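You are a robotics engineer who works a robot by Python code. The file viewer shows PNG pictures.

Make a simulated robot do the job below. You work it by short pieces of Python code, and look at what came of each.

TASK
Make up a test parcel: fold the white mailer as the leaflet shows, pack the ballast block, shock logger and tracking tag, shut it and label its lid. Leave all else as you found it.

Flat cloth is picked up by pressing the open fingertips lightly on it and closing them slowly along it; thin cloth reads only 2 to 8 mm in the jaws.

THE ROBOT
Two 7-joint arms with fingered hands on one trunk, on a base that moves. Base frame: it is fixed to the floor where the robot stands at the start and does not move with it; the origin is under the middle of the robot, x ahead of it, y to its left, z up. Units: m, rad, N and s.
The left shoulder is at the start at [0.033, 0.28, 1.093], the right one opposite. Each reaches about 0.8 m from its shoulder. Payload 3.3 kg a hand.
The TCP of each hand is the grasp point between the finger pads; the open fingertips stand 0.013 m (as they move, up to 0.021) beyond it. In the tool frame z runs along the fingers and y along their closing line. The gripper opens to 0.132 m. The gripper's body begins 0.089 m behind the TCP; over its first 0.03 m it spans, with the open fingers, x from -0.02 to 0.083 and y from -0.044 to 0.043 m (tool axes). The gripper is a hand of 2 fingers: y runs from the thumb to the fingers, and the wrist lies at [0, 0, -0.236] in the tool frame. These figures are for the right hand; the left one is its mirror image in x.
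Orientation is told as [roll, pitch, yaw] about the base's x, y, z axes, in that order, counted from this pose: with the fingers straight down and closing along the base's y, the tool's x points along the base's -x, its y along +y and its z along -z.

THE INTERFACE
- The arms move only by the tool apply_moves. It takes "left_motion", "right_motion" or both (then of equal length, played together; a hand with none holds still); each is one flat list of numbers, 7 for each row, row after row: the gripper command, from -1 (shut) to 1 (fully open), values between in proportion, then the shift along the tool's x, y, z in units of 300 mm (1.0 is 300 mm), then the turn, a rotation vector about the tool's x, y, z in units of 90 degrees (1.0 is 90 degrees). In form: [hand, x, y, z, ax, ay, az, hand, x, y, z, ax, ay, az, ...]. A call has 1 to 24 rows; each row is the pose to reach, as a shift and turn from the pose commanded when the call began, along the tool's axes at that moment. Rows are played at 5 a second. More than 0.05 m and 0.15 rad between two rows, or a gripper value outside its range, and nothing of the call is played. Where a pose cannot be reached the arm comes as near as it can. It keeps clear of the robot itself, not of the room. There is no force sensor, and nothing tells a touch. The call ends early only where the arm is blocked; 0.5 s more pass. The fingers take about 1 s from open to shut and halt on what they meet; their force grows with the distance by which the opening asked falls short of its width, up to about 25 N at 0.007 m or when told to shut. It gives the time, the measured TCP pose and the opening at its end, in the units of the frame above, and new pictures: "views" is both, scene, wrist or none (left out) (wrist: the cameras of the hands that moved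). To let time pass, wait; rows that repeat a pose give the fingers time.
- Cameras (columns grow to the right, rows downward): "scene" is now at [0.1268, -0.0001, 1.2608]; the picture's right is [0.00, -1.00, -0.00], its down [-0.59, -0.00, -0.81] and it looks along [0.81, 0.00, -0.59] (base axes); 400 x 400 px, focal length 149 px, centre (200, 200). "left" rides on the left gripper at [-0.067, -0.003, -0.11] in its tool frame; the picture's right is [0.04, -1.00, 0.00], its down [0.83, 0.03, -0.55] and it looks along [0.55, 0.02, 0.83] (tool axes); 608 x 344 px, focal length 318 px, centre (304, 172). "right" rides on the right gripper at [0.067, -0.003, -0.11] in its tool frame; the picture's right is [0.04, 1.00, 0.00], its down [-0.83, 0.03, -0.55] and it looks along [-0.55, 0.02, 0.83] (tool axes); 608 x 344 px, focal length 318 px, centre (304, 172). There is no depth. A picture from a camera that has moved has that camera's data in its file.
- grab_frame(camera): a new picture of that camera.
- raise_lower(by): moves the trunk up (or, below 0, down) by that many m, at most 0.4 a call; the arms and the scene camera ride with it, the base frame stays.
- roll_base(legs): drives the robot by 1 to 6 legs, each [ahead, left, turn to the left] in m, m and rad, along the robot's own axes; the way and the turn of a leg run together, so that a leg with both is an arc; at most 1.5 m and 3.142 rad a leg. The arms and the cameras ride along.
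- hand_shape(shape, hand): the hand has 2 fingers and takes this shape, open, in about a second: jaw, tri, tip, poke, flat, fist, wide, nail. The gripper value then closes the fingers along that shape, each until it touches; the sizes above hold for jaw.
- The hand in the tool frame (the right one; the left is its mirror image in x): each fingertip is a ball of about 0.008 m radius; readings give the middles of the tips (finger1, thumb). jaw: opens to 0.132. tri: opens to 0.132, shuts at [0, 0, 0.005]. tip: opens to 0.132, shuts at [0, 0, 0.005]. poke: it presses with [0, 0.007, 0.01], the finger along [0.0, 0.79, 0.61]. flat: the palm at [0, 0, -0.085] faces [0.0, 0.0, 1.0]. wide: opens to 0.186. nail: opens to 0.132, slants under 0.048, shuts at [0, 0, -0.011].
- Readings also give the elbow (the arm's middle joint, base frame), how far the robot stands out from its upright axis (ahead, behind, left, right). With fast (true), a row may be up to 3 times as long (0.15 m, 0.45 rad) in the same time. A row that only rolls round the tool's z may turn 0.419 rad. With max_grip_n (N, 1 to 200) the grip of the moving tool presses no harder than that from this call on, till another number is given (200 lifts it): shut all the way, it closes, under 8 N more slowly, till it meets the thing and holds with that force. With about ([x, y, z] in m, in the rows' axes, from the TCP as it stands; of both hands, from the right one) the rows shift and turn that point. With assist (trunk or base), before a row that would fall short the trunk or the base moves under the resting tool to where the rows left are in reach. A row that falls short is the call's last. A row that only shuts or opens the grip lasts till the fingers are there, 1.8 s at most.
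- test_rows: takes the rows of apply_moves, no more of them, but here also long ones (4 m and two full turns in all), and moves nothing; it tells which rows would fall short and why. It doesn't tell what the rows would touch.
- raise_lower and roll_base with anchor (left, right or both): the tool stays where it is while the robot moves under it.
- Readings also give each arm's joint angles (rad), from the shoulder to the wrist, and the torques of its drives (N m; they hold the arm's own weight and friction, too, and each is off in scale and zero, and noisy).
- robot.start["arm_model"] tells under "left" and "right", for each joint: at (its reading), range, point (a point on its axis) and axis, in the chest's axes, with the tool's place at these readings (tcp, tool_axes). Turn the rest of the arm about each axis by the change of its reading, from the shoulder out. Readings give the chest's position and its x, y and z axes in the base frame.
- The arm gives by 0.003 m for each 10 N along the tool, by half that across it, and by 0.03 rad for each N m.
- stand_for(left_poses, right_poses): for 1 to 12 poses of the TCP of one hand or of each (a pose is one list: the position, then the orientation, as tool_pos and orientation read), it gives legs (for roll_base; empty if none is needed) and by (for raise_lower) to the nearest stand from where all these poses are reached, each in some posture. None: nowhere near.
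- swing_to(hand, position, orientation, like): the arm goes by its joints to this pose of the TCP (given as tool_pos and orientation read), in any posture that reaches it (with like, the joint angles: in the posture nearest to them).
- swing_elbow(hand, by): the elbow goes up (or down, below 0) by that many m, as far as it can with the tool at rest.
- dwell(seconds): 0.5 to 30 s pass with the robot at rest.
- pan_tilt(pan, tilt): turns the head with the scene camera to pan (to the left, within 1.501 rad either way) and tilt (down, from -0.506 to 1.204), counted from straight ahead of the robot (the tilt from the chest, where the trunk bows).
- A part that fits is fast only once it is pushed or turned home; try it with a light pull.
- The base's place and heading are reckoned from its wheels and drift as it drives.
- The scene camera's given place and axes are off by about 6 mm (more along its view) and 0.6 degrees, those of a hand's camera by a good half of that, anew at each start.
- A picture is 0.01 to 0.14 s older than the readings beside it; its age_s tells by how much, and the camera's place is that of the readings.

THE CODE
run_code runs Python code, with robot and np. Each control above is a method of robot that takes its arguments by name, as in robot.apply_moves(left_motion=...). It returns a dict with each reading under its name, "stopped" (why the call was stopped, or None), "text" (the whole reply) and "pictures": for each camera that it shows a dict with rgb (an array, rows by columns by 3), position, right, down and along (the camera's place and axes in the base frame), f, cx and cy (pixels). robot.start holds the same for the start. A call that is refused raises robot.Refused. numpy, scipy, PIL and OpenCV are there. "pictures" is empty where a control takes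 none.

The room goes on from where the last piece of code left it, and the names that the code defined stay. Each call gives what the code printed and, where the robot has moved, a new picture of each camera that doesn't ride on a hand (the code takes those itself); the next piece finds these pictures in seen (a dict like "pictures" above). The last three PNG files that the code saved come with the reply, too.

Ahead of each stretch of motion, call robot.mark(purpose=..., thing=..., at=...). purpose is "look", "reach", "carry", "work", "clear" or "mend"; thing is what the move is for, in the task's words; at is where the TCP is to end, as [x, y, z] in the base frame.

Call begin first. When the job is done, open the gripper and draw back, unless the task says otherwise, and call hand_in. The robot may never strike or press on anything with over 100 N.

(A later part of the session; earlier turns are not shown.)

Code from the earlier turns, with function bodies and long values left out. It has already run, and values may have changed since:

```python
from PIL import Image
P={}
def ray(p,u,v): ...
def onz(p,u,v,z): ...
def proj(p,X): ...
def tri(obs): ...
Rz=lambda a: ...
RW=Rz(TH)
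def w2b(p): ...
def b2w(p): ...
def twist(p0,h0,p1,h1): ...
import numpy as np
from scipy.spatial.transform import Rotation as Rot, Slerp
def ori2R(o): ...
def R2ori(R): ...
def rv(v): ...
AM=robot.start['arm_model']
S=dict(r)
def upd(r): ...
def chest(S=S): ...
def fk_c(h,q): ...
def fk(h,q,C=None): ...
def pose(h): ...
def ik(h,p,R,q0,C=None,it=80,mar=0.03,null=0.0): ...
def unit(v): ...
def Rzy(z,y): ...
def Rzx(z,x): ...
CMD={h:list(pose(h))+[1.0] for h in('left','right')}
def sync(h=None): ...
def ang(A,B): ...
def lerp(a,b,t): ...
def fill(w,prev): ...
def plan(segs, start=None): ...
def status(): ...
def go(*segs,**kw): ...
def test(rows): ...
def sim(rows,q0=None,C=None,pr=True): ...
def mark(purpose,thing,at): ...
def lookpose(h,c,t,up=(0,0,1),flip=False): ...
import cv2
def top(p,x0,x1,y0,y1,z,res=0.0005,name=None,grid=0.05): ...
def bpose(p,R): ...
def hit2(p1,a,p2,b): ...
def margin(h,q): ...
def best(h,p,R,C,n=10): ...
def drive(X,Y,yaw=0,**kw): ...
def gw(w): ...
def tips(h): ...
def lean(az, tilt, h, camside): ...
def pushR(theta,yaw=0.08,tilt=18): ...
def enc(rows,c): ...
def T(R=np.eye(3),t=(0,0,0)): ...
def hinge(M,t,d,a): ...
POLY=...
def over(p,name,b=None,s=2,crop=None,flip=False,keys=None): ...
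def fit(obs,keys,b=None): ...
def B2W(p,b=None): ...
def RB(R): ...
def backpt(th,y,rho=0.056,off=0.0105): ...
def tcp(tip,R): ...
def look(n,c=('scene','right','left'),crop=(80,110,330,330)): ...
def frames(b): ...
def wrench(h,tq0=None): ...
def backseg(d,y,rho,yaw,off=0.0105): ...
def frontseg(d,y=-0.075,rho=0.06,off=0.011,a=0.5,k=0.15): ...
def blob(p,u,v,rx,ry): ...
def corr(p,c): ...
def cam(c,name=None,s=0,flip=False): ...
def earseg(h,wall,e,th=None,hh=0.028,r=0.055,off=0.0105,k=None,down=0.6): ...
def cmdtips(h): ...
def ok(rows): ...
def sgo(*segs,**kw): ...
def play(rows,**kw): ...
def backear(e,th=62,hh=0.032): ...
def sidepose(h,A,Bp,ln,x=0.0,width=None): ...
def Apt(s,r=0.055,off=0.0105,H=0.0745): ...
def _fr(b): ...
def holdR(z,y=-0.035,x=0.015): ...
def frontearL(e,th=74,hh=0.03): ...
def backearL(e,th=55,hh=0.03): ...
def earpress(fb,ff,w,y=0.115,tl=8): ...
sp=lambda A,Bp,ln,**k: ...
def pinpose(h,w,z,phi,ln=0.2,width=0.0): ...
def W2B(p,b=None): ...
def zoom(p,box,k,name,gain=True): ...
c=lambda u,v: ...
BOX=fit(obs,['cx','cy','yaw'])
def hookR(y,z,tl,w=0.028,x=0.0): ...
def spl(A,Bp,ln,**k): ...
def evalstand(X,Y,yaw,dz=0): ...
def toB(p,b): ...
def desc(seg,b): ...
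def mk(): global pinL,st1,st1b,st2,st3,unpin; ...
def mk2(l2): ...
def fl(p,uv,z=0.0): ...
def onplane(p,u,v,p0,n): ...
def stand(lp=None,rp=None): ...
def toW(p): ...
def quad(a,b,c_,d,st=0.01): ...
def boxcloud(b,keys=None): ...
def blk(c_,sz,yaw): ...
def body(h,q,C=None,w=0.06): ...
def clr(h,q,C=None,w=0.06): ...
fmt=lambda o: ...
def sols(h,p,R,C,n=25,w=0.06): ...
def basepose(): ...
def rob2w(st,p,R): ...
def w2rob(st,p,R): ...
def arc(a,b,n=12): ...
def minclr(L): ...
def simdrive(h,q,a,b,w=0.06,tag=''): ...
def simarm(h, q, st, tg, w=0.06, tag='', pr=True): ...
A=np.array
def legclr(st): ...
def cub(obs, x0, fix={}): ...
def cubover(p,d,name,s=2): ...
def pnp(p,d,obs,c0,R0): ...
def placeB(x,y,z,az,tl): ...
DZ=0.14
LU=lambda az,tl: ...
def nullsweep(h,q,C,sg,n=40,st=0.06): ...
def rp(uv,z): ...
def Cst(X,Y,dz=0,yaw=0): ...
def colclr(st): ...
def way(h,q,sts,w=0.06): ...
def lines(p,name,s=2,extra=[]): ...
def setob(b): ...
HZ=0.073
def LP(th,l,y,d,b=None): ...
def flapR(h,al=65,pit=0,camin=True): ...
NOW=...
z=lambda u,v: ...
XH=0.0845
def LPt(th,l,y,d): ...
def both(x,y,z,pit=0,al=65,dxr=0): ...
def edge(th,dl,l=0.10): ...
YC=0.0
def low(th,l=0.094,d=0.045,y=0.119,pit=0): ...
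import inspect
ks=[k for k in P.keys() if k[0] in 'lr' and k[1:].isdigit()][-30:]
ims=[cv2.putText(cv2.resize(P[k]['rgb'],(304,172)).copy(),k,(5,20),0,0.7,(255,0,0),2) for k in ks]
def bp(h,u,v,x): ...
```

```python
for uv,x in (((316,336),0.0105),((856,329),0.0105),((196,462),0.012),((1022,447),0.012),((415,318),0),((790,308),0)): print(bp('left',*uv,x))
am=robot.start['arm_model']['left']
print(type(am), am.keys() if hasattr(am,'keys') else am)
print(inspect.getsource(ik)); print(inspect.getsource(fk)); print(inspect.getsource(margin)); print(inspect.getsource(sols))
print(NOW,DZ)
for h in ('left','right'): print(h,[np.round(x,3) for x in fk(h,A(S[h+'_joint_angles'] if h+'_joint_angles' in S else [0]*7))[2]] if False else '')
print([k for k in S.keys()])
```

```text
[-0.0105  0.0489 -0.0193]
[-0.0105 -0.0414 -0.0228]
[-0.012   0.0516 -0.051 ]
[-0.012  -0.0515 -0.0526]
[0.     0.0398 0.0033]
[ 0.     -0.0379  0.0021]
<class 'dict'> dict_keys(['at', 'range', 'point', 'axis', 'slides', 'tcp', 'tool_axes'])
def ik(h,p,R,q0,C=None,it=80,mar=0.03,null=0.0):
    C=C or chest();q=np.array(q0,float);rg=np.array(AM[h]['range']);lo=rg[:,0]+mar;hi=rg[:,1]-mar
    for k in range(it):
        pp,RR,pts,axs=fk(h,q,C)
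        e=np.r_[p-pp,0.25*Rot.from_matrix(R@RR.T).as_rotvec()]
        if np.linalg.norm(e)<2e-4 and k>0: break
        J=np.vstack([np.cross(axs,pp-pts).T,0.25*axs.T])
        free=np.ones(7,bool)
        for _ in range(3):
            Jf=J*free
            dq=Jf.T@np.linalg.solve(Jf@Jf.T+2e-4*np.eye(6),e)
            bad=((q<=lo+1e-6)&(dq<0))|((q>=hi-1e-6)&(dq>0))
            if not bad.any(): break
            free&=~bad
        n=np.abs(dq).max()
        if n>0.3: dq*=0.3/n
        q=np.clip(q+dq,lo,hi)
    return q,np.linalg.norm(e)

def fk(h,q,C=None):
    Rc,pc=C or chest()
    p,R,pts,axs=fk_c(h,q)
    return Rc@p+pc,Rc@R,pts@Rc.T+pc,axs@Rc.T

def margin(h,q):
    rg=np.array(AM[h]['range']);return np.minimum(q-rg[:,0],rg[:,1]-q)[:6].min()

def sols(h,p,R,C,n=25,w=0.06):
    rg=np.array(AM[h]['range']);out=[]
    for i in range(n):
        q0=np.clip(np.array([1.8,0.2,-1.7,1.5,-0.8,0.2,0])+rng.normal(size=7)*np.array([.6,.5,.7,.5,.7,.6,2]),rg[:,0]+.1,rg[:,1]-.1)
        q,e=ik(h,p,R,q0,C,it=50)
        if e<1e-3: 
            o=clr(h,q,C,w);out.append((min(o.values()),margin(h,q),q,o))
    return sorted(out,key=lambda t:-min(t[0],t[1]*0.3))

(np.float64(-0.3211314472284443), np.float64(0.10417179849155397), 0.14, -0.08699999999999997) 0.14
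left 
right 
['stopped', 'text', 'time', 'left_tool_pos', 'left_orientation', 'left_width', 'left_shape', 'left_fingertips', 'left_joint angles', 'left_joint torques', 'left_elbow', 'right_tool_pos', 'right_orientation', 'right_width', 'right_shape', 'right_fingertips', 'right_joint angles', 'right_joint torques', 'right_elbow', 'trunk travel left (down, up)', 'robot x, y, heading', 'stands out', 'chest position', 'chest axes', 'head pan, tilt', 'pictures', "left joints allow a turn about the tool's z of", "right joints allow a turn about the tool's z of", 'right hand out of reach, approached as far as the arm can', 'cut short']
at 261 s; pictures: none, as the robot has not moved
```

```python
from scipy.optimize import brentq
def Q(h): return A(S[h+'_joint angles'])
def chain(w,sg):
    k=w/0.062
    if sg>0: a=A([[0.008,0.005],[0.019,-0.012],[0.034,-0.042],[0.027,-0.10]]);b=A([[0.039,0.005],[0.046,-0.017],[0.051,-0.050],[0.027,-0.10]])
    else: a=A([[-0.009,0.005],[-0.019,-0.015],[-0.040,-0.041],[-0.03,-0.10]]);b=A([[-0.040,0.005],[-0.044,-0.020],[-0.054,-0.050],[-0.03,-0.10]])
    J=a+(b-a)*k;r=[0.008,0.009,0.011,0.011];L=[];R_=[]
    for i in range(3):
        L+=list(np.linspace(J[i],J[i+1],12));R_+=list(np.linspace(r[i],r[i+1],12))
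    L=A(L);return np.c_[np.zeros(len(L)),L],A(R_)
def lidco(th,X):
    t=np.radians(th);x=X[:,0]-XH;z=X[:,2]-HZ
    return np.c_[-x*np.sin(t)+z*np.cos(t),X[:,1],-x*np.cos(t)-z*np.sin(t)]
def dlid(th,X,r):
    c=lidco(th,X);n=np.c_[np.clip(c[:,0],0,0.226),np.clip(c[:,1],-0.117,0.117),np.zeros(len(c))]
    v=c-n;d=np.linalg.norm(v,axis=1);g=d-r-0.0015;i=g.argmin();return g[i],v[i]/max(d[i],1e-9),i
def strad(h,th,a,p,lT=0.09,dT=0.028,yT=0.123,yF=0.106,gap=0.0):
    s=1 if h=='left' else -1;a=np.radians(a);p=np.radians(p)
    z=A([np.cos(a)*np.cos(p),-s*np.sin(a)*np.cos(p),-np.sin(p)])
    T_=LPt(th,lT,s*yT,dT)
    def mk(dF):
        F0=LPt(th,0,s*yF,dF);e=LPt(th,1,s*yF,dF)-F0;lF=(T_-F0)@z/(e@z);F=F0+lF*e
        u=F-T_;sp=np.linalg.norm(u);u/=sp;R=np.c_[np.cross(u,z),u,z];w=sp-0.017
        pp=(F+T_)/2-0.005*z+0.0005*u
        L,r=chain(w,1);return pp,R,w,lF,dlid(th,pp+L@R.T,r)
    dF=-0.05
    while dF<-0.005 and mk(dF+0.0002)[4][0]>gap: dF+=0.0002
    pp,R,w,lF,(g,n,i)=mk(dF)
    return dict(p=B2W(pp),R=RB(R),w=w,lF=lF,dF=dF,n=n,i=i)
BOX.update(lid=4.5,dl=94,dr=94,cx=0.105,cy=0.1286);setob(BOX)
C=Cst(*NOW)
for a,p in ((50,25),(50,35),(60,25),(60,35),(70,25),(70,35),(45,45),(60,45)):
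    o=strad('left',2,a,p);txt=''
    for h in('left','right'):
        o=strad(h,2,a,p);q=Q(h);p0,R0=fk(h,q,C)[:2];E=0
        for k in np.linspace(0.1,1,10):
            pp,RR,_=lerp([p0,R0,0],[o['p'],o['R'],0],k);q,e=ik(h,pp,RR,q,C);E=max(E,e)
        txt+=' | %s e %.3f m %.2f'%(h[0],E,margin(h,q))+str(np.round(q,2))+str(np.round(fk(h,q,C)[2][3],2))
    print(a,p,'w %.3f lF %.3f dF %.4f'%(o['w'],o['lF'],o['dF']),np.round(o['n'],2),o['i'],txt)
print(AM['left']['range'])
```

```text
50 25 w 0.086 lF 0.179 dF -0.0210 [ 0.   -0.64 -0.77] 13  | l e 0.000 m 0.47[ 1.12  1.12 -1.49  2.04 -0.17 -0.23  1.55][-0.12  0.62  1.17] | r e 0.000 m 0.73[ 1.39  0.7  -1.76  1.79 -0.13 -0.18  1.65][-0.1  -0.36  1.18]
50 35 w 0.060 lF 0.149 dF -0.0194 [ 0.   -0.58 -0.81] 15  | l e 0.000 m 0.50[ 1.24  1.05 -1.48  2.02 -0.46 -0.28  1.78][-0.09  0.61  1.18] | r e 0.000 m 0.77[ 1.45  0.62 -1.71  1.74 -0.4  -0.2   1.84][-0.09 -0.35  1.2 ]
60 25 w 0.071 lF 0.164 dF -0.0158 [ 0.   -0.39 -0.92] 10  | l e 0.000 m 0.62[ 1.15  1.11 -1.5   1.89 -0.22  0.06  1.55][-0.11  0.62  1.17] | r e 0.000 m 0.76[ 1.41  0.67 -1.8   1.63 -0.13  0.11  1.65][-0.1  -0.36  1.19]
60 35 w 0.049 lF 0.138 dF -0.0140 [ 0.   -0.35 -0.94] 13  | l e 0.000 m 0.63[ 1.26  1.05 -1.49  1.89 -0.48 -0.02  1.73][-0.09  0.6   1.18] | r e 0.000 m 0.81[ 1.47  0.61 -1.75  1.61 -0.38  0.07  1.81][-0.08 -0.34  1.2 ]
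70 25 w 0.058 lF 0.151 dF -0.0120 [ 0.   -0.26 -0.96] 9  | l e 0.000 m 0.80[ 1.2   1.06 -1.52  1.72 -0.3   0.33  1.54][-0.1   0.61  1.17] | r e 0.000 m 0.74[ 1.43  0.61 -1.83  1.44 -0.16  0.41  1.67][-0.09 -0.34  1.19]
70 35 w 0.041 lF 0.129 dF -0.0102 [ 0.   -0.09 -1.  ] 10  | l e 0.000 m 0.78[ 1.29  1.01 -1.5   1.73 -0.54  0.22  1.7 ][-0.08  0.6   1.18] | r e 0.000 m 0.77[ 1.49  0.56 -1.79  1.44 -0.39  0.33  1.79][-0.07 -0.33  1.2 ]
45 45 w 0.051 lF 0.134 dF -0.0210 [ 0.   -0.68 -0.73] 20  | l e 0.000 m 0.52[ 1.36  0.93 -1.46  2.   -0.78 -0.37  2.06][-0.06  0.58  1.19] | r e 0.000 m 0.74[ 1.48  0.51 -1.59  1.69 -0.72 -0.28  2.03][-0.07 -0.32  1.2 ]
60 45 w 0.037 lF 0.123 dF -0.0120 [ 0.   -0.28 -0.96] 15  | l e 0.000 m 0.66[ 1.37  0.95 -1.48  1.85 -0.74 -0.06  1.91][-0.07  0.58  1.2 ] | r e 0.000 m 0.83[ 1.53  0.51 -1.7   1.54 -0.64  0.05  1.93][-0.07 -0.32  1.22]
[[-1.15192, 2.96706], [-0.40143, 2.56563], [-2.56563, 2.56563], [0.03491, 2.51327], [-1.46608, 1.46608], [-2.00713, 2.00713], [-3.00197, 3.00197]]
at 261 s; pictures: none, as the robot has not moved
```

```python
def TF(h,th,a,p,lT,dT,yT,dF,yF):
    s=1 if h=='left' else -1;a=np.radians(a);p=np.radians(p)
    z=A([np.cos(a)*np.cos(p),-s*np.sin(a)*np.cos(p),-np.sin(p)])
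    T_=LPt(th,lT,s*yT,dT);F0=LPt(th,0,s*yF,dF);e=LPt(th,1,s*yF,dF)-F0;lF=(T_-F0)@z/(e@z);F=F0+lF*e
    u=F-T_;sp=np.linalg.norm(u);u/=sp;R=np.c_[np.cross(u,z),u,z];w=sp-0.017
    return dict(p=B2W((F+T_)/2-0.005*z+0.0005*u),R=RB(R),w=w,lF=lF)
def sg2(f,*a,**k):
    o={}
    for h in('left','right'):
        d=f(h,*a,**k);o[h]=(d['p'],d['R'],gw(d['w']))
    return o
def fing(row,sg):
    p,R,g=row;w=(g+1)/2*0.132;L,r=chain(w,sg);X=p+L@R.T
    return A([W2B(x) for x in X]),r
for th,a,p in ((0,65,33),(10,65,33),(20,65,32),(30,65,31),(40,65,30),(50,65,30),(55,65,30)):
    o=strad('left',th,a,p,lT=0.09+th*0.0003);X,r=fing((o['p'],o['R'],gw(o['w'])),-1)
    print(th,'w %.3f lF %.3f dF %.4f'%(o['w'],o['lF'],o['dF']),np.round(o['n'],2),o['i'],'u',np.round(o['R'][:,1],2),'thumb tip',np.round(X[0],3),'zmin %.3f'%(X[:,2]-r).min(),'ymin',np.round((X[:,1]-r)[[0,6,12,24]],4))
s1=sg2(TF,0,48,28,0.078,0.040,0.142,0.000,0.146)
s2=sg2(TF,0,62,33,0.085,0.028,0.140,-0.026,0.132)
s3=sg2(strad,0,65,33,lT=0.09,dT=0.028,yT=0.128,yF=0.106,gap=0.005)
rows=plan([s1,s2,s3])
for i,r_ in enumerate(rows['left']):
    X,r=fing(r_,1);Xt,rt=fing(r_,-1)
    print(i,'w %.3f'%((r_[2]+1)*0.066),'F',np.round(lidco(0,X)[0],3),'gap %.4f %.4f'%(dlid(0,X,r)[0],dlid(-3,X,r)[0]),'T',np.round(lidco(0,Xt)[0],3))
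print(ok(rows))
```

```text
0 w 0.050 lF 0.140 dF -0.0128 [ 0.    0.29 -0.96] 11 u [ 0.61 -0.24  0.75] thumb tip [0.056 0.123 0.163] zmin 0.155 ymin [0.115  0.1251 0.1336 0.1569]
10 w 0.039 lF 0.131 dF -0.0100 [ 0.    0.06 -1.  ] 10 u [ 0.55 -0.29  0.78] thumb tip [0.041 0.123 0.16 ] zmin 0.152 ymin [0.115  0.1251 0.1335 0.1574]
20 w 0.034 lF 0.126 dF -0.0096 [ 0.  0. -1.] 0 u [ 0.49 -0.32  0.81] thumb tip [0.025 0.123 0.154] zmin 0.146 ymin [0.115  0.1252 0.1337 0.1583]
30 w 0.031 lF 0.123 dF -0.0096 [ 0.  0. -1.] 0 u [ 0.43 -0.35  0.83] thumb tip [0.011 0.123 0.145] zmin 0.137 ymin [0.115  0.1253 0.134  0.1592]
40 w 0.028 lF 0.121 dF -0.0096 [ 0.  0. -1.] 0 u [ 0.37 -0.37  0.85] thumb tip [-0.003  0.123  0.133] zmin 0.125 ymin [0.115  0.1255 0.1342 0.16  ]
50 w 0.026 lF 0.118 dF -0.0096 [ 0.  0. -1.] 0 u [ 0.34 -0.39  0.86] thumb tip [-0.014  0.123  0.119] zmin 0.111 ymin [0.115  0.1255 0.1343 0.1605]
55 w 0.025 lF 0.116 dF -0.0096 [ 0.  0. -1.] 0 u [ 0.32 -0.4   0.86] thumb tip [-0.019  0.123  0.111] zmin 0.103 ymin [0.115  0.1255 0.1343 0.1606]
0 w 0.009 F [0.089 0.123 0.058] gap 0.0487 0.0532 T [0.064 0.124 0.064]
1 w 0.017 F [0.098 0.129 0.045] gap 0.0366 0.0415 T [0.066 0.129 0.057]
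2 w 0.026 F [0.107 0.135 0.03 ] gap 0.0256 0.0305 T [0.069 0.133 0.051]
3 w 0.035 F [0.115 0.14  0.015] gap 0.0185 0.0222 T [0.073 0.138 0.045]
4 w 0.043 F [ 0.123  0.146 -0.   ] gap 0.0195 0.0202 T [0.078 0.142 0.04 ]
5 w 0.050 F [ 0.129  0.139 -0.013] gap 0.0164 0.0137 T [0.081 0.141 0.034]
6 w 0.057 F [ 0.135  0.132 -0.026] gap 0.0205 0.0146 T [0.085 0.14  0.028]
7 w 0.060 F [ 0.143  0.119 -0.023] gap 0.0130 0.0057 T [0.087 0.134 0.028]
8 w 0.064 F [ 0.151  0.106 -0.019] gap 0.0051 -0.0030 T [0.09  0.128 0.028]
True
at 261 s; pictures: scene
```

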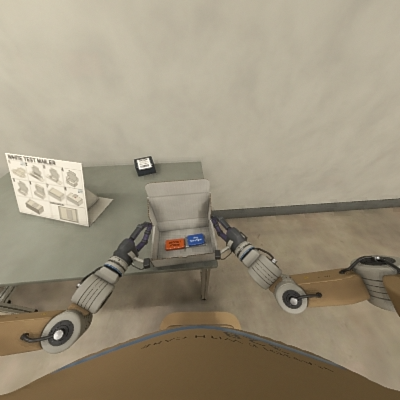

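```python
s4=sg2(strad,6,65,33,lT=0.092,dT=0.028,yT=0.123,yF=0.106)
mark('mend','lid and dust flaps of the mailer',s4['left'][0])
sgo(s1,s2,s3,dict(s4,n=2))
BOX.update(lid=7.7);status()
for h in('left','right'): print(np.round(lidco(6,A([W2B(t) for t in tips(h)])),4))
_=look(82,crop=(110,150,270,290))
```

```text
left p [0.1644 0.2486 0.9715] err [-1.3  0.8  0.3] aerr 1.737 w 0.0395 q [1.229, 1.094, -1.494, 1.881, -0.443, 0.094, 1.646] tq [10.51, 1.62, 7.62, 2.78, 1.87, 0.67, 0.11]
right p [0.1716 0.0076 0.971 ] err [ 1.8 -3.9 -0.2] aerr 1.745 w 0.0299 q [1.461, 0.63, -1.772, 1.6, -0.344, 0.164, 1.733] tq [9.96, -3.67, 5.74, 2.36, 1.21, 0.74, 0.05]
[[0.128  0.1285 0.0165]
 [0.0982 0.0972 0.002 ]]
[[ 0.1189 -0.1246  0.012 ]
 [ 0.1051 -0.1068  0.0041]]
at 264 s; pictures: scene, scene.png, right.png, left.png
```

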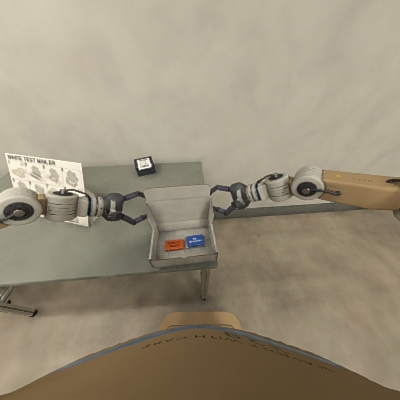

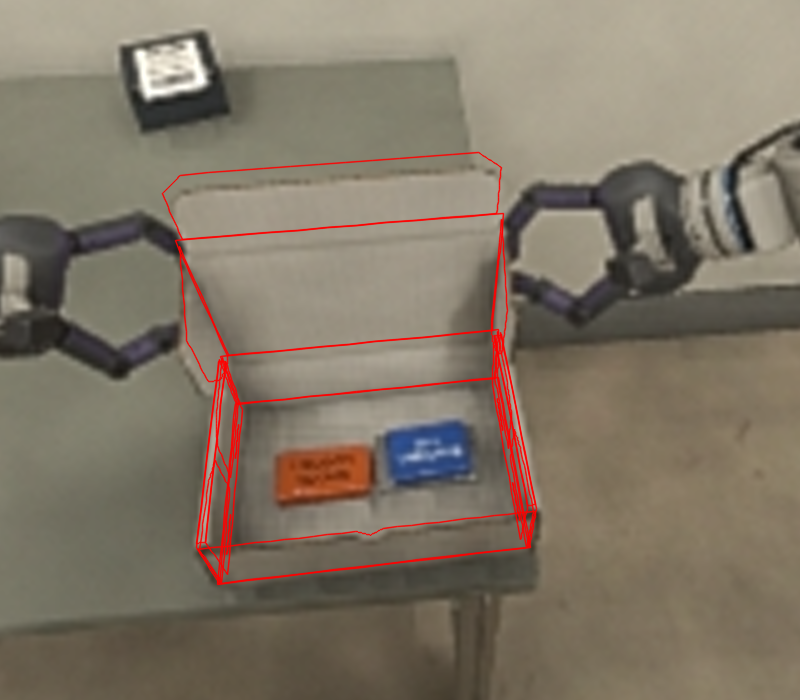

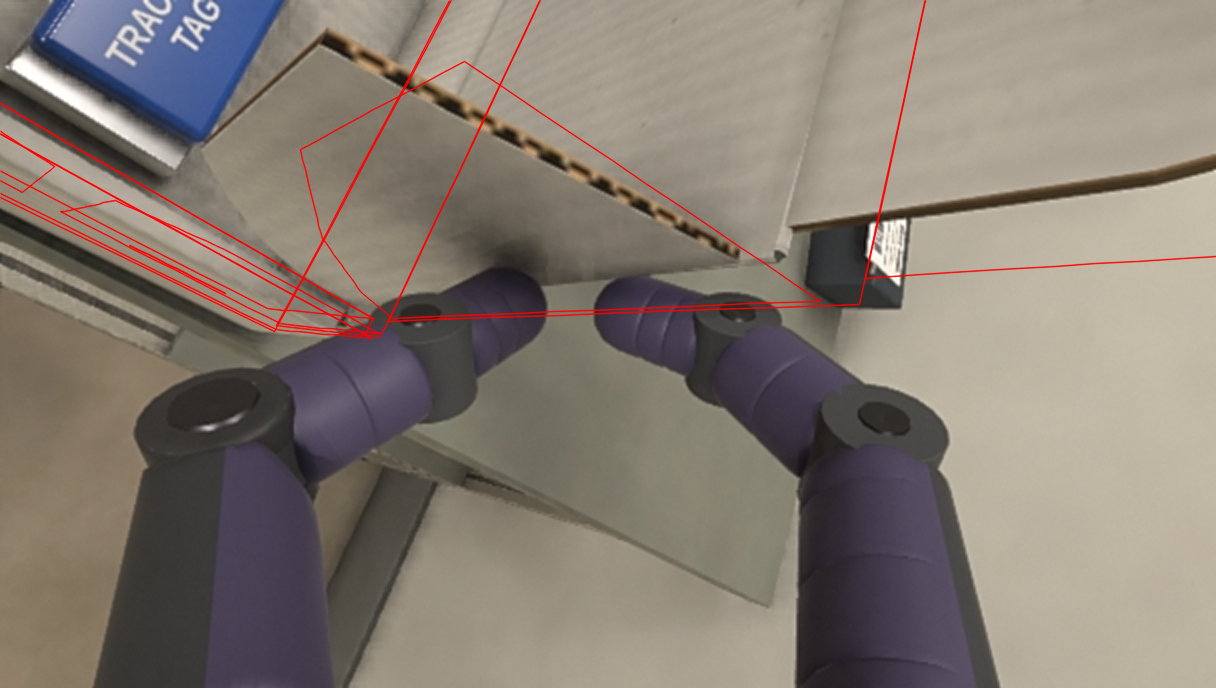

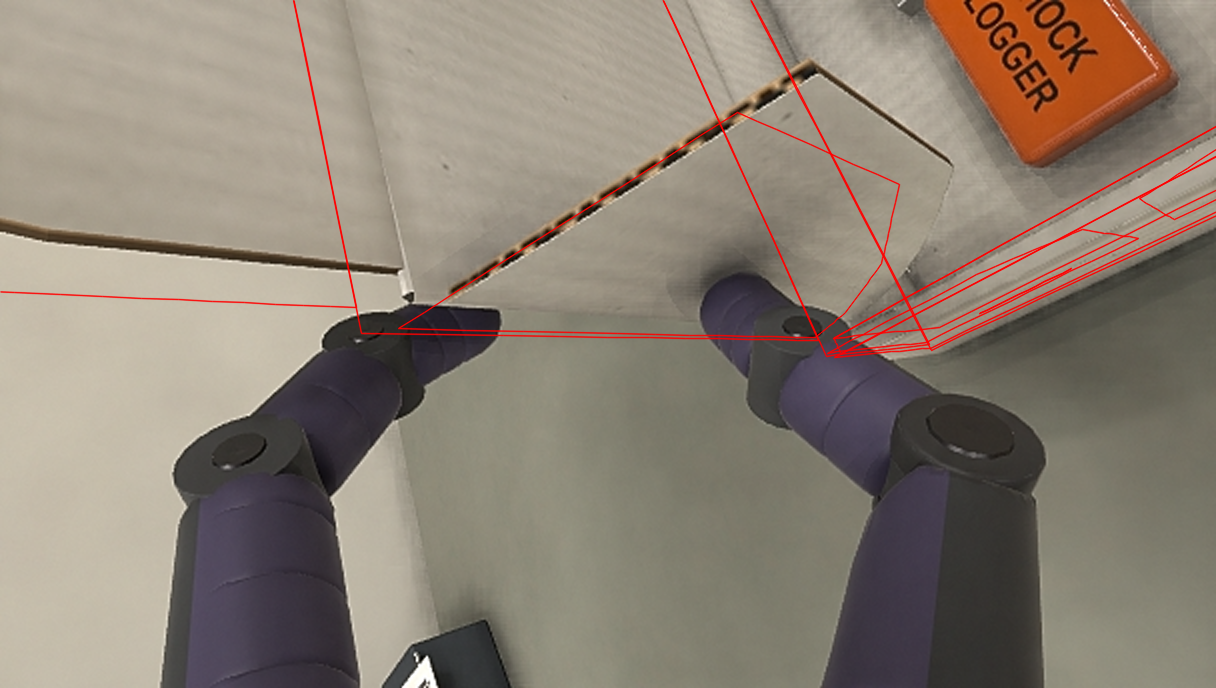

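```python
print(S['text'])
for h in('left','right'):
    print(np.round(CMD[h][1],3),np.round(pose(h)[1],3),np.round(fk(h,Q(h))[1],3),CMD[h][2],sep='\n')
```

```text
time: 10.7
left_tool_pos: [0.6667, 0.7484, 0.916]
left_orientation: [0.001, 0.003, -0.965]
left_width: 0.1321
left_shape: jaw
left_fingertips: [[-0.0012, 0.0738, 0.0044], [-0.0003, -0.0752, 0.0052]]
left_joint angles: [2.112, 0.22, -1.607, 1.941, -1.461, 0.457, -1.403]
left_joint torques: [11.2, 2.24, 5.34, -1.0, -0.15, -0.12, -0.02]
left_elbow: [0.8156, 0.8963, 1.2235]
right_tool_pos: [0.432, 0.6736, 0.988]
right_orientation: [0.0, 0.002, -0.966]
right_width: 0.1321
right_shape: jaw
right_fingertips: [[-0.0003, 0.0733, 0.0043], [-0.0003, -0.0736, 0.0048]]
right_joint angles: [2.311, 0.288, -1.401, 2.169, -1.457, 0.731, 1.981]
right_joint torques: [7.28, -0.77, 2.99, -4.13, 0.06, -0.08, 0.02]
right_elbow: [0.2564, 0.5505, 1.2761]
trunk travel left (down, up): [-0.375, 0.386]
robot x, y, heading: [0.3861, 0.9545, -0.965]
stands out: [0.42, 0.307, 0.368, 0.4]
chest position: [0.3985, 0.9407, 1.0934]
chest axes: [[0.5681, -0.8202, -0.067], [0.8221, 0.5693, 0.0008], [0.0375, -0.0555, 0.9978]]
head pan, tilt: [-0.002, 0.801]
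[[ 0.729  0.578  0.367]
 [ 0.597 -0.274 -0.754]
 [-0.335  0.769 -0.545]]
[[ 0.844 -0.418 -0.337]
 [ 0.015  0.646 -0.763]
 [ 0.537  0.639  0.551]]
[[ 0.728  0.581  0.364]
 [ 0.597 -0.276 -0.754]
 [-0.337  0.766 -0.547]]
-0.3491380957499708
[[-0.749  0.568  0.341]
 [ 0.572  0.293  0.766]
 [ 0.335  0.769 -0.545]]
[[ 0.187 -0.201  0.962]
 [ 0.518 -0.812 -0.27 ]
 [ 0.835  0.549 -0.048]]
[[-0.748  0.568  0.344]
 [ 0.576  0.298  0.761]
 [ 0.33   0.768 -0.55 ]]
-0.3491380957499708
at 264 s; pictures: none, as the robot has not moved
```

```python
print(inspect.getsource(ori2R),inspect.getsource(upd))
for h in('left','right'):
    print(S[h+'_orientation'],S[h+'_fingertips'],S[h+'_width'])
    Rb=RW@fk(h,Q(h))[1];print(np.round(Rot.from_matrix(Rb@np.diag([-1,1,-1])).as_euler('xyz'),3))
    p,R=fk(h,Q(h))[:2];p=pose(h)[0]
    print(np.round(lidco(6,A([W2B(t) for t in A(S[h+'_fingertips'])@R.T+p])),4))
```

```text
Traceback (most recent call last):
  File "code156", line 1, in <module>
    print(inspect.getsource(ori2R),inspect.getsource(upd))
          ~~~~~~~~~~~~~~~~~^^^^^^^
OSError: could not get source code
at 264 s; pictures: none, as the robot has not moved
```

```python
for h in('left','right'):
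    print(S[h+'_orientation'],S[h+'_fingertips'],S[h+'_width'])
    Rb=RW@fk(h,Q(h))[1];print(np.round(Rot.from_matrix(Rb@np.diag([-1,1,-1])).as_euler('xyz'),3),np.round(Rot.from_matrix(Rb@np.diag([-1,1,-1])).as_euler('XYZ'),3),np.round(Rot.from_matrix(Rb@np.diag([-1,1,-1])).as_rotvec(),3))
    p,R=fk(h,Q(h))[:2];p=pose(h)[0]
    print(np.round(lidco(6,A([W2B(t) for t in A(S[h+'_fingertips'])@R.T+p])),4))
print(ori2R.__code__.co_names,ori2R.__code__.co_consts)
import dis; dis.dis(ori2R)
```

```text
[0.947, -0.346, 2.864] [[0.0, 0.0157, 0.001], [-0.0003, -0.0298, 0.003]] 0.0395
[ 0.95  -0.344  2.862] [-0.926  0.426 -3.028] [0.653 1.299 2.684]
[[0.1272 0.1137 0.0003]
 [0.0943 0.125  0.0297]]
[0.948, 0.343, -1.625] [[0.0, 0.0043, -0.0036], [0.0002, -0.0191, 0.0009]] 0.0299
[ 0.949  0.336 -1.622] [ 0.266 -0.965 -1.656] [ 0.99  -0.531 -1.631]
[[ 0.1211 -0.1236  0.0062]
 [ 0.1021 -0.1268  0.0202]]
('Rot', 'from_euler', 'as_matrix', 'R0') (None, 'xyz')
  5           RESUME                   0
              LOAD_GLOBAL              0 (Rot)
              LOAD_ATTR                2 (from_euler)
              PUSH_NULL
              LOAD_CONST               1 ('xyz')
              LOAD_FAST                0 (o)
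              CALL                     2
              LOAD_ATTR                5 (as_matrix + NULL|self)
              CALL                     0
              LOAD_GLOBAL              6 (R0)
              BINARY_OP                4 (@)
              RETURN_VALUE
at 264 s; pictures: none, as the robot has not moved
```

```python
R0=np.diag([-1.,1,-1])
import types
used=set()
def names(c):
    s=set(i.argval for i in dis.get_instructions(c) if i.opname=='LOAD_GLOBAL')
    for k in c.co_consts:
        if isinstance(k,types.CodeType): s|=names(k)
    return s
for k_,f in list(globals().items()):
    if isinstance(f,types.FunctionType) and f.__globals__ is globals(): used|=names(f.__code__)
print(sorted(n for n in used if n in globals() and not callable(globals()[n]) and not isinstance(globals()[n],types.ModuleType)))
status()
obs=[(P['r82'],2,'lid',0.162,-0.117,(779,258)),(P['r82'],2,'dr',0.129,-0.063,(324,36)),(P['r82'],2,'dr',0.069,-0.063,(201,146)),
(P['l82'],2,'lid',0.162,0.117,(408,298)),(P['l82'],2,'dl',0.129,0.063,(810,66)),(P['l82'],2,'dl',0.069,0.063,(952,162))]
b=fit(obs,['lid','dl','dr','cx','cy','yaw','z'])
b2=fit(obs,['lid','dl','dr','cx','cy','yaw'])
over(P['r82'],'right.png',b);over(P['l82'],'left.png',b);over(P['s82'],'scene.png',b,s=5,crop=(110,150,270,290))
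for h in('left','right'):
    F=np.linalg.inv(frames(b)['lid']);print(h,np.round([(F@np.r_[t,1])[:3] for t in tips(h)],4))
```

```text
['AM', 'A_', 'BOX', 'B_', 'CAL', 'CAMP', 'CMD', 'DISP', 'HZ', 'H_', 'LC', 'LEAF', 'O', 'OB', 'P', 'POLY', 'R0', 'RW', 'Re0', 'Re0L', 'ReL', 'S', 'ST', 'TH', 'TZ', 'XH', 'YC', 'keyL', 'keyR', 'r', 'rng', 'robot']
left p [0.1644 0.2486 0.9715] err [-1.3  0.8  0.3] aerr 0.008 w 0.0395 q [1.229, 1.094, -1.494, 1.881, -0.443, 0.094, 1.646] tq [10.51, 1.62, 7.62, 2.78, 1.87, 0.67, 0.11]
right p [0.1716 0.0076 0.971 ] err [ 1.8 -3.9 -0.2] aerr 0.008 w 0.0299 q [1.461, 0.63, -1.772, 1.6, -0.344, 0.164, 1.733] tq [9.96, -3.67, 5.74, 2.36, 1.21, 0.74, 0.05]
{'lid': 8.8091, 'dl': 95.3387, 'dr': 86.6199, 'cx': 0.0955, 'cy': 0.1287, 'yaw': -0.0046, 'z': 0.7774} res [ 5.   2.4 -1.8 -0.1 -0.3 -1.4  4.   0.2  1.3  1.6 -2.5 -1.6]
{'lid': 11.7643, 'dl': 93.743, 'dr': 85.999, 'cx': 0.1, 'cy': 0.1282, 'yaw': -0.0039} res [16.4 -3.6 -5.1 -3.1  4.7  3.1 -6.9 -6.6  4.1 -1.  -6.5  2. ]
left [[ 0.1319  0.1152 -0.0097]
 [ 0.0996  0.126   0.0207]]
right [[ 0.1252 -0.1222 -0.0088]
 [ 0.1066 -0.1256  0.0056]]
at 264 s; pictures: right.png, left.png, scene.png
```

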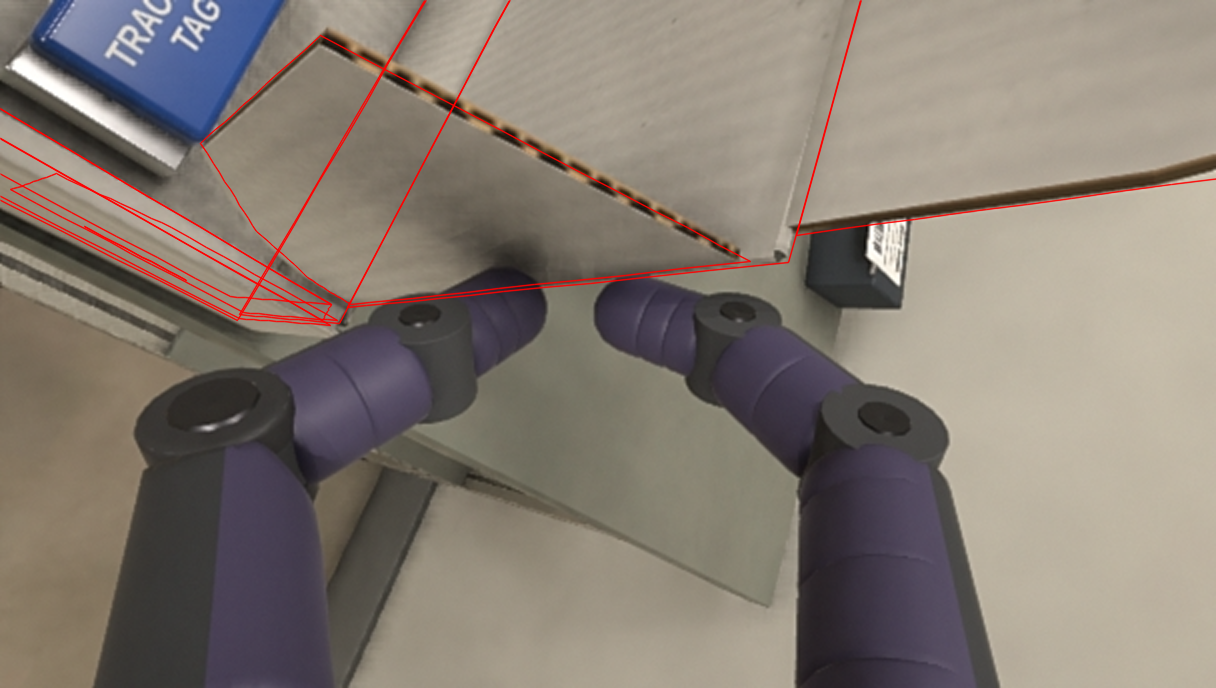

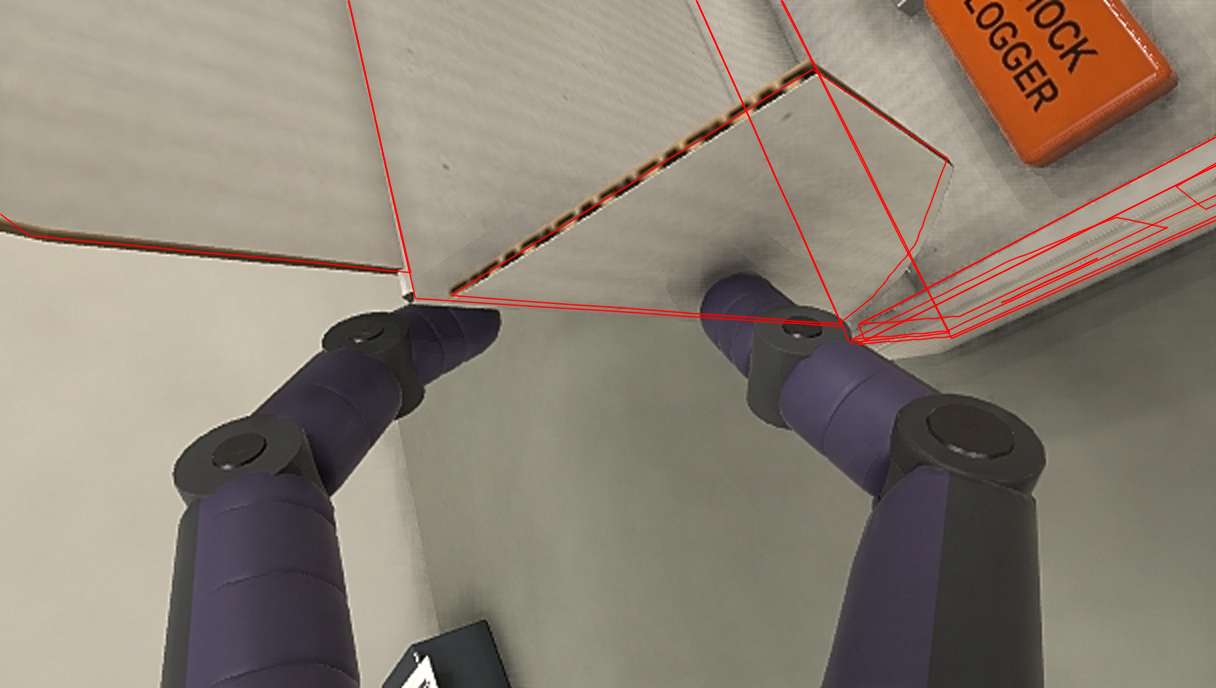

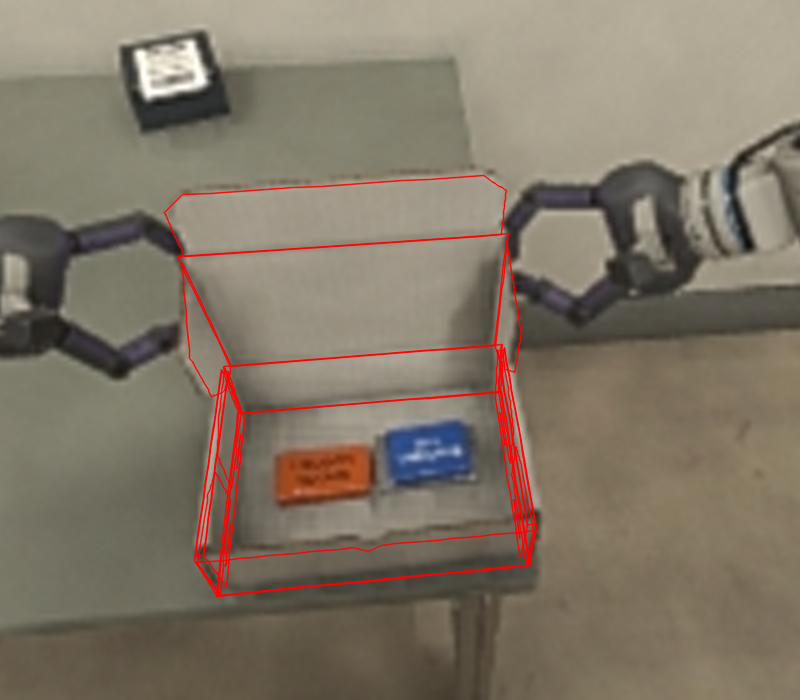

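```python
b=fit(obs,['lid','dl','dr','cx','cy','yaw'],dict(BOX,z=0.779))
BOX.update(b);setob(BOX)
th0=BOX['lid']-1.7
oL=strad('left',th0+1,65,33,lT=0.098,dT=0.028,yT=0.124,yF=0.106)
oR=TF('right',th0,65,33,0.098,0.026,0.131,-0.018,0.116)
print(th0,oL['p']-CMD['left'][0],oR['p']-CMD['right'][0],oL['w'],oR['w'])
pR=CMD['right'][0]+A([0.001,-0.008,0])
rows=plan([dict(right=(pR,CMD['right'][1],gw(0.048)),left=(oL['p'],oL['R'],gw(oL['w'])),n=2)])
def ltips(b=None):
    F=np.linalg.inv(frames(b or BOX)['lid'])
    for h in('left','right'): print(h,'w',S[h+'_width'],'cmd %.4f'%((CMD[h][2]+1)*0.066),S[h+'_fingertips'],np.round([(F@np.r_[t,1])[:3] for t in tips(h)],4).tolist())
mark('mend','lid and dust flaps of the mailer',pR)
play(rows);status();ltips()
_=look(83,crop=(110,150,270,290))
```

```text
{'lid': 9.4803, 'dl': 94.8556, 'dr': 86.3759, 'cx': 0.0964, 'cy': 0.1286, 'yaw': -0.0044} res [ 8.1  0.9 -2.6 -0.9  0.7 -0.3  1.  -1.4  1.9  0.9 -3.2 -0.8]
7.780295941966776 [-0.0125 -0.0009 -0.0006] [-0.0108 -0.0104  0.0003] 0.04158258264498897 0.044443316340516265
left p [0.1521 0.2474 0.9683] err [-1.1  0.5 -2.3] aerr 0.006 w 0.0414 q [1.218, 1.114, -1.499, 1.916, -0.433, 0.091, 1.587] tq [10.15, 2.09, 6.78, 2.9, 1.12, 0.8, 0.14]
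right p [0.1709 0.0027 0.9716] err [ 0.2 -0.9  0.4] aerr 0.005 w 0.0498 q [1.457, 0.644, -1.77, 1.595, -0.344, 0.182, 1.723] tq [10.66, -1.35, 5.85, 0.63, 1.02, 0.3, 0.12]
left w 0.0414 cmd 0.0416 [[0.0003, 0.0291, 0.0046], [0.0005, -0.0296, 0.0049]] [[0.1363, 0.1067, -0.0065], [0.095, 0.125, 0.0309]]
right w 0.0498 cmd 0.0480 [[-0.0001, 0.0326, 0.0048], [0.0005, -0.0361, 0.0051]] [[0.1387, -0.1123, -0.0297], [0.0919, -0.1321, 0.0165]]
at 265 s; pictures: scene, scene.png, right.png, left.png
```

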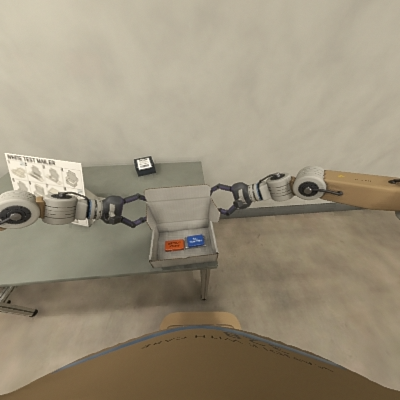

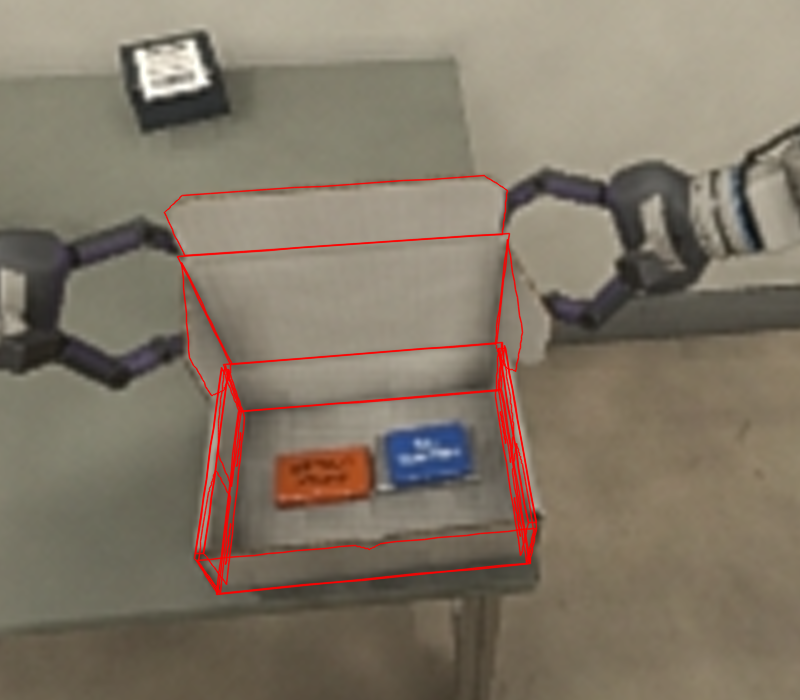

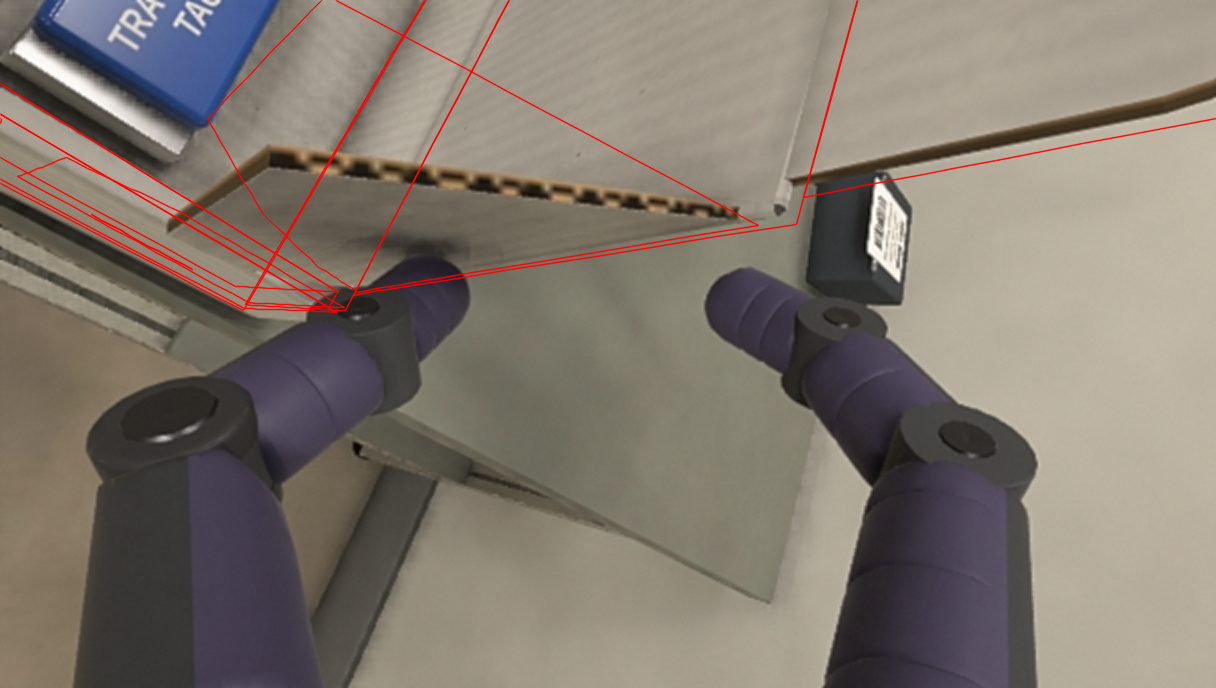

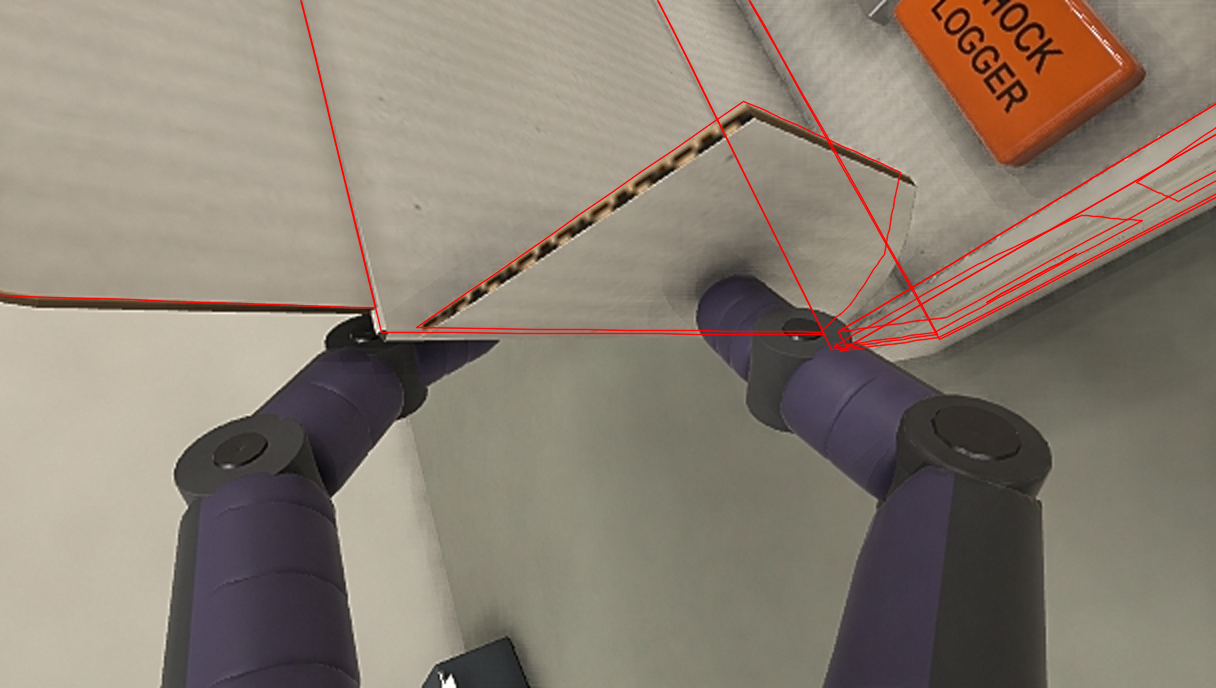

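```python
obs=[(P['r83'],2,'lid',0.162,-0.117,(779,210)),(P['r83'],2,'dr',0.129,-0.063,(269,155)),(P['r83'],2,'dr',0.069,-0.063,(168,224)),
(P['l83'],2,'lid',0.162,0.117,(381,335)),(P['l83'],2,'dl',0.129,0.063,(752,112)),(P['l83'],2,'dl',0.069,0.063,(914,182))]
b=fit(obs,['lid','dl','dr','cx','cy','yaw'])
b3=fit(obs,['lid','dl','dr','cx','cy','yaw','z'])
BOX.update(b);setob(BOX);ltips()
for nm,y,d,dl in(('l',0.125,0.031,b['dl']),('r',0.1321,0.0165,b['dr'])):
    t=np.radians(dl);print(nm,0.116+d/np.tan(t)+0.0095/np.sin(t))
over(P['s83'],'scene.png',b,s=8,crop=(135,175,235,275))
```

```text
{'lid': 9.7871, 'dl': 93.3108, 'dr': 64.2784, 'cx': 0.0957, 'cy': 0.1297, 'yaw': -0.0115} res [ 6.3  0.4 -1.1 -1.1 -1.   1.6  1.4 -0.4  2.   0.3 -2.7 -0.2]
{'lid': 9.3629, 'dl': 93.7239, 'dr': 64.2992, 'cx': 0.0952, 'cy': 0.1299, 'yaw': -0.0118, 'z': 0.778} res [ 4.4  1.4 -0.6 -0.7 -1.7  1.   3.5  0.7  1.7  0.7 -2.4 -0.7]
left w 0.0414 cmd 0.0416 [[0.0003, 0.0291, 0.0046], [0.0005, -0.0296, 0.0049]] [[0.1363, 0.1061, -0.0072], [0.0951, 0.1241, 0.0306]]
right w 0.0498 cmd 0.0480 [[-0.0001, 0.0326, 0.0048], [0.0005, -0.0361, 0.0051]] [[0.1383, -0.1127, -0.0319], [0.0918, -0.1328, 0.0144]]
l 0.12372259046997881
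r 0.13449343067006908
at 265 s; pictures: scene.png
```

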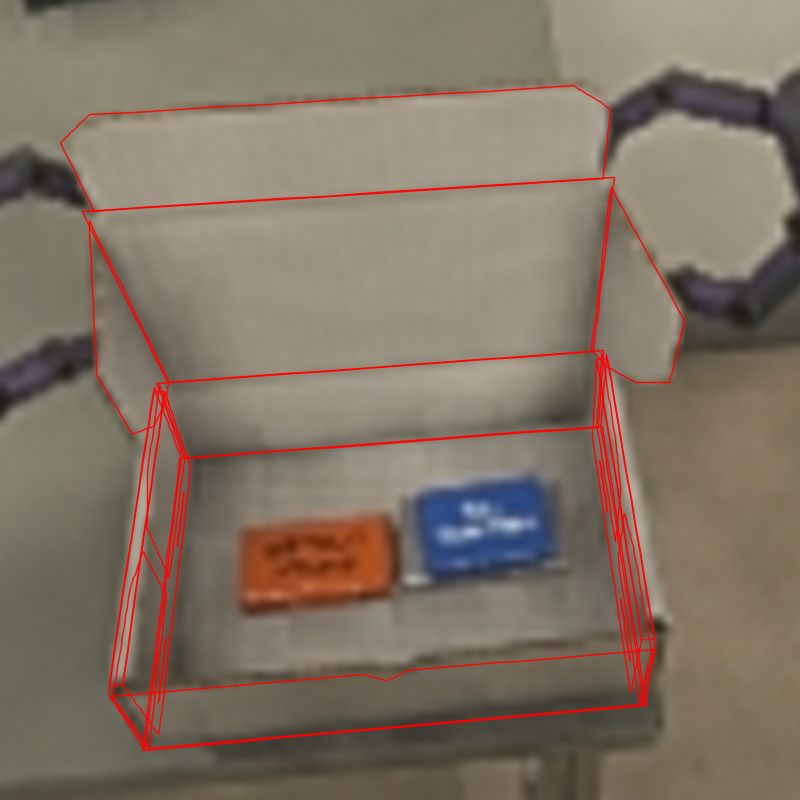

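```python
def stp(th,lT,yT=0.1228,p=33,a=65,dT=0.028,yF=0.105,gap=0.0): return sg2(strad,th,a,p,lT=lT,dT=dT,yT=yT,yF=yF,gap=gap)
g0=stp(9.5,0.099,0.124)
segs=[dict(right=g0['right'],n=2),stp(13,0.097,0.1235),stp(17,0.094),stp(21,0.091),stp(26,0.089)]
mark('work','lid and dust flaps of the mailer',segs[-1]['left'][0])
sgo(*segs);BOX.update(lid=27.7,dl=96,dr=96);status();ltips()
_=look(84,crop=(110,150,270,290))
```

```text
left p [0.1277 0.2484 0.9441] err [0.5 1.5 1.5] aerr 0.002 w 0.027 q [1.14, 1.147, -1.529, 1.972, -0.351, 0.052, 1.429] tq [7.77, 1.81, 5.44, 3.18, 0.91, 0.69, 0.02]
right p [0.1249 0.0092 0.9428] err [ 0.5 -2.6  0.2] aerr 0.005 w 0.0308 q [1.407, 0.71, -1.838, 1.801, -0.246, -0.005, 1.578] tq [9.28, -2.32, 5.23, 0.97, 0.94, 0.29, 0.1]
left w 0.027 cmd 0.0319 [[0.0, 0.018, 0.0042], [-0.0002, -0.0198, 0.0031]] [[0.1128, 0.1093, -0.0057], [0.0938, 0.1237, 0.0236]]
right w 0.0308 cmd 0.0319 [[-0.0003, 0.0232, 0.0047], [-0.0004, -0.0247, 0.0042]] [[0.1138, -0.1083, -0.0094], [0.0891, -0.1262, 0.0275]]
at 267 s; pictures: scene, scene.png, right.png, left.png
```

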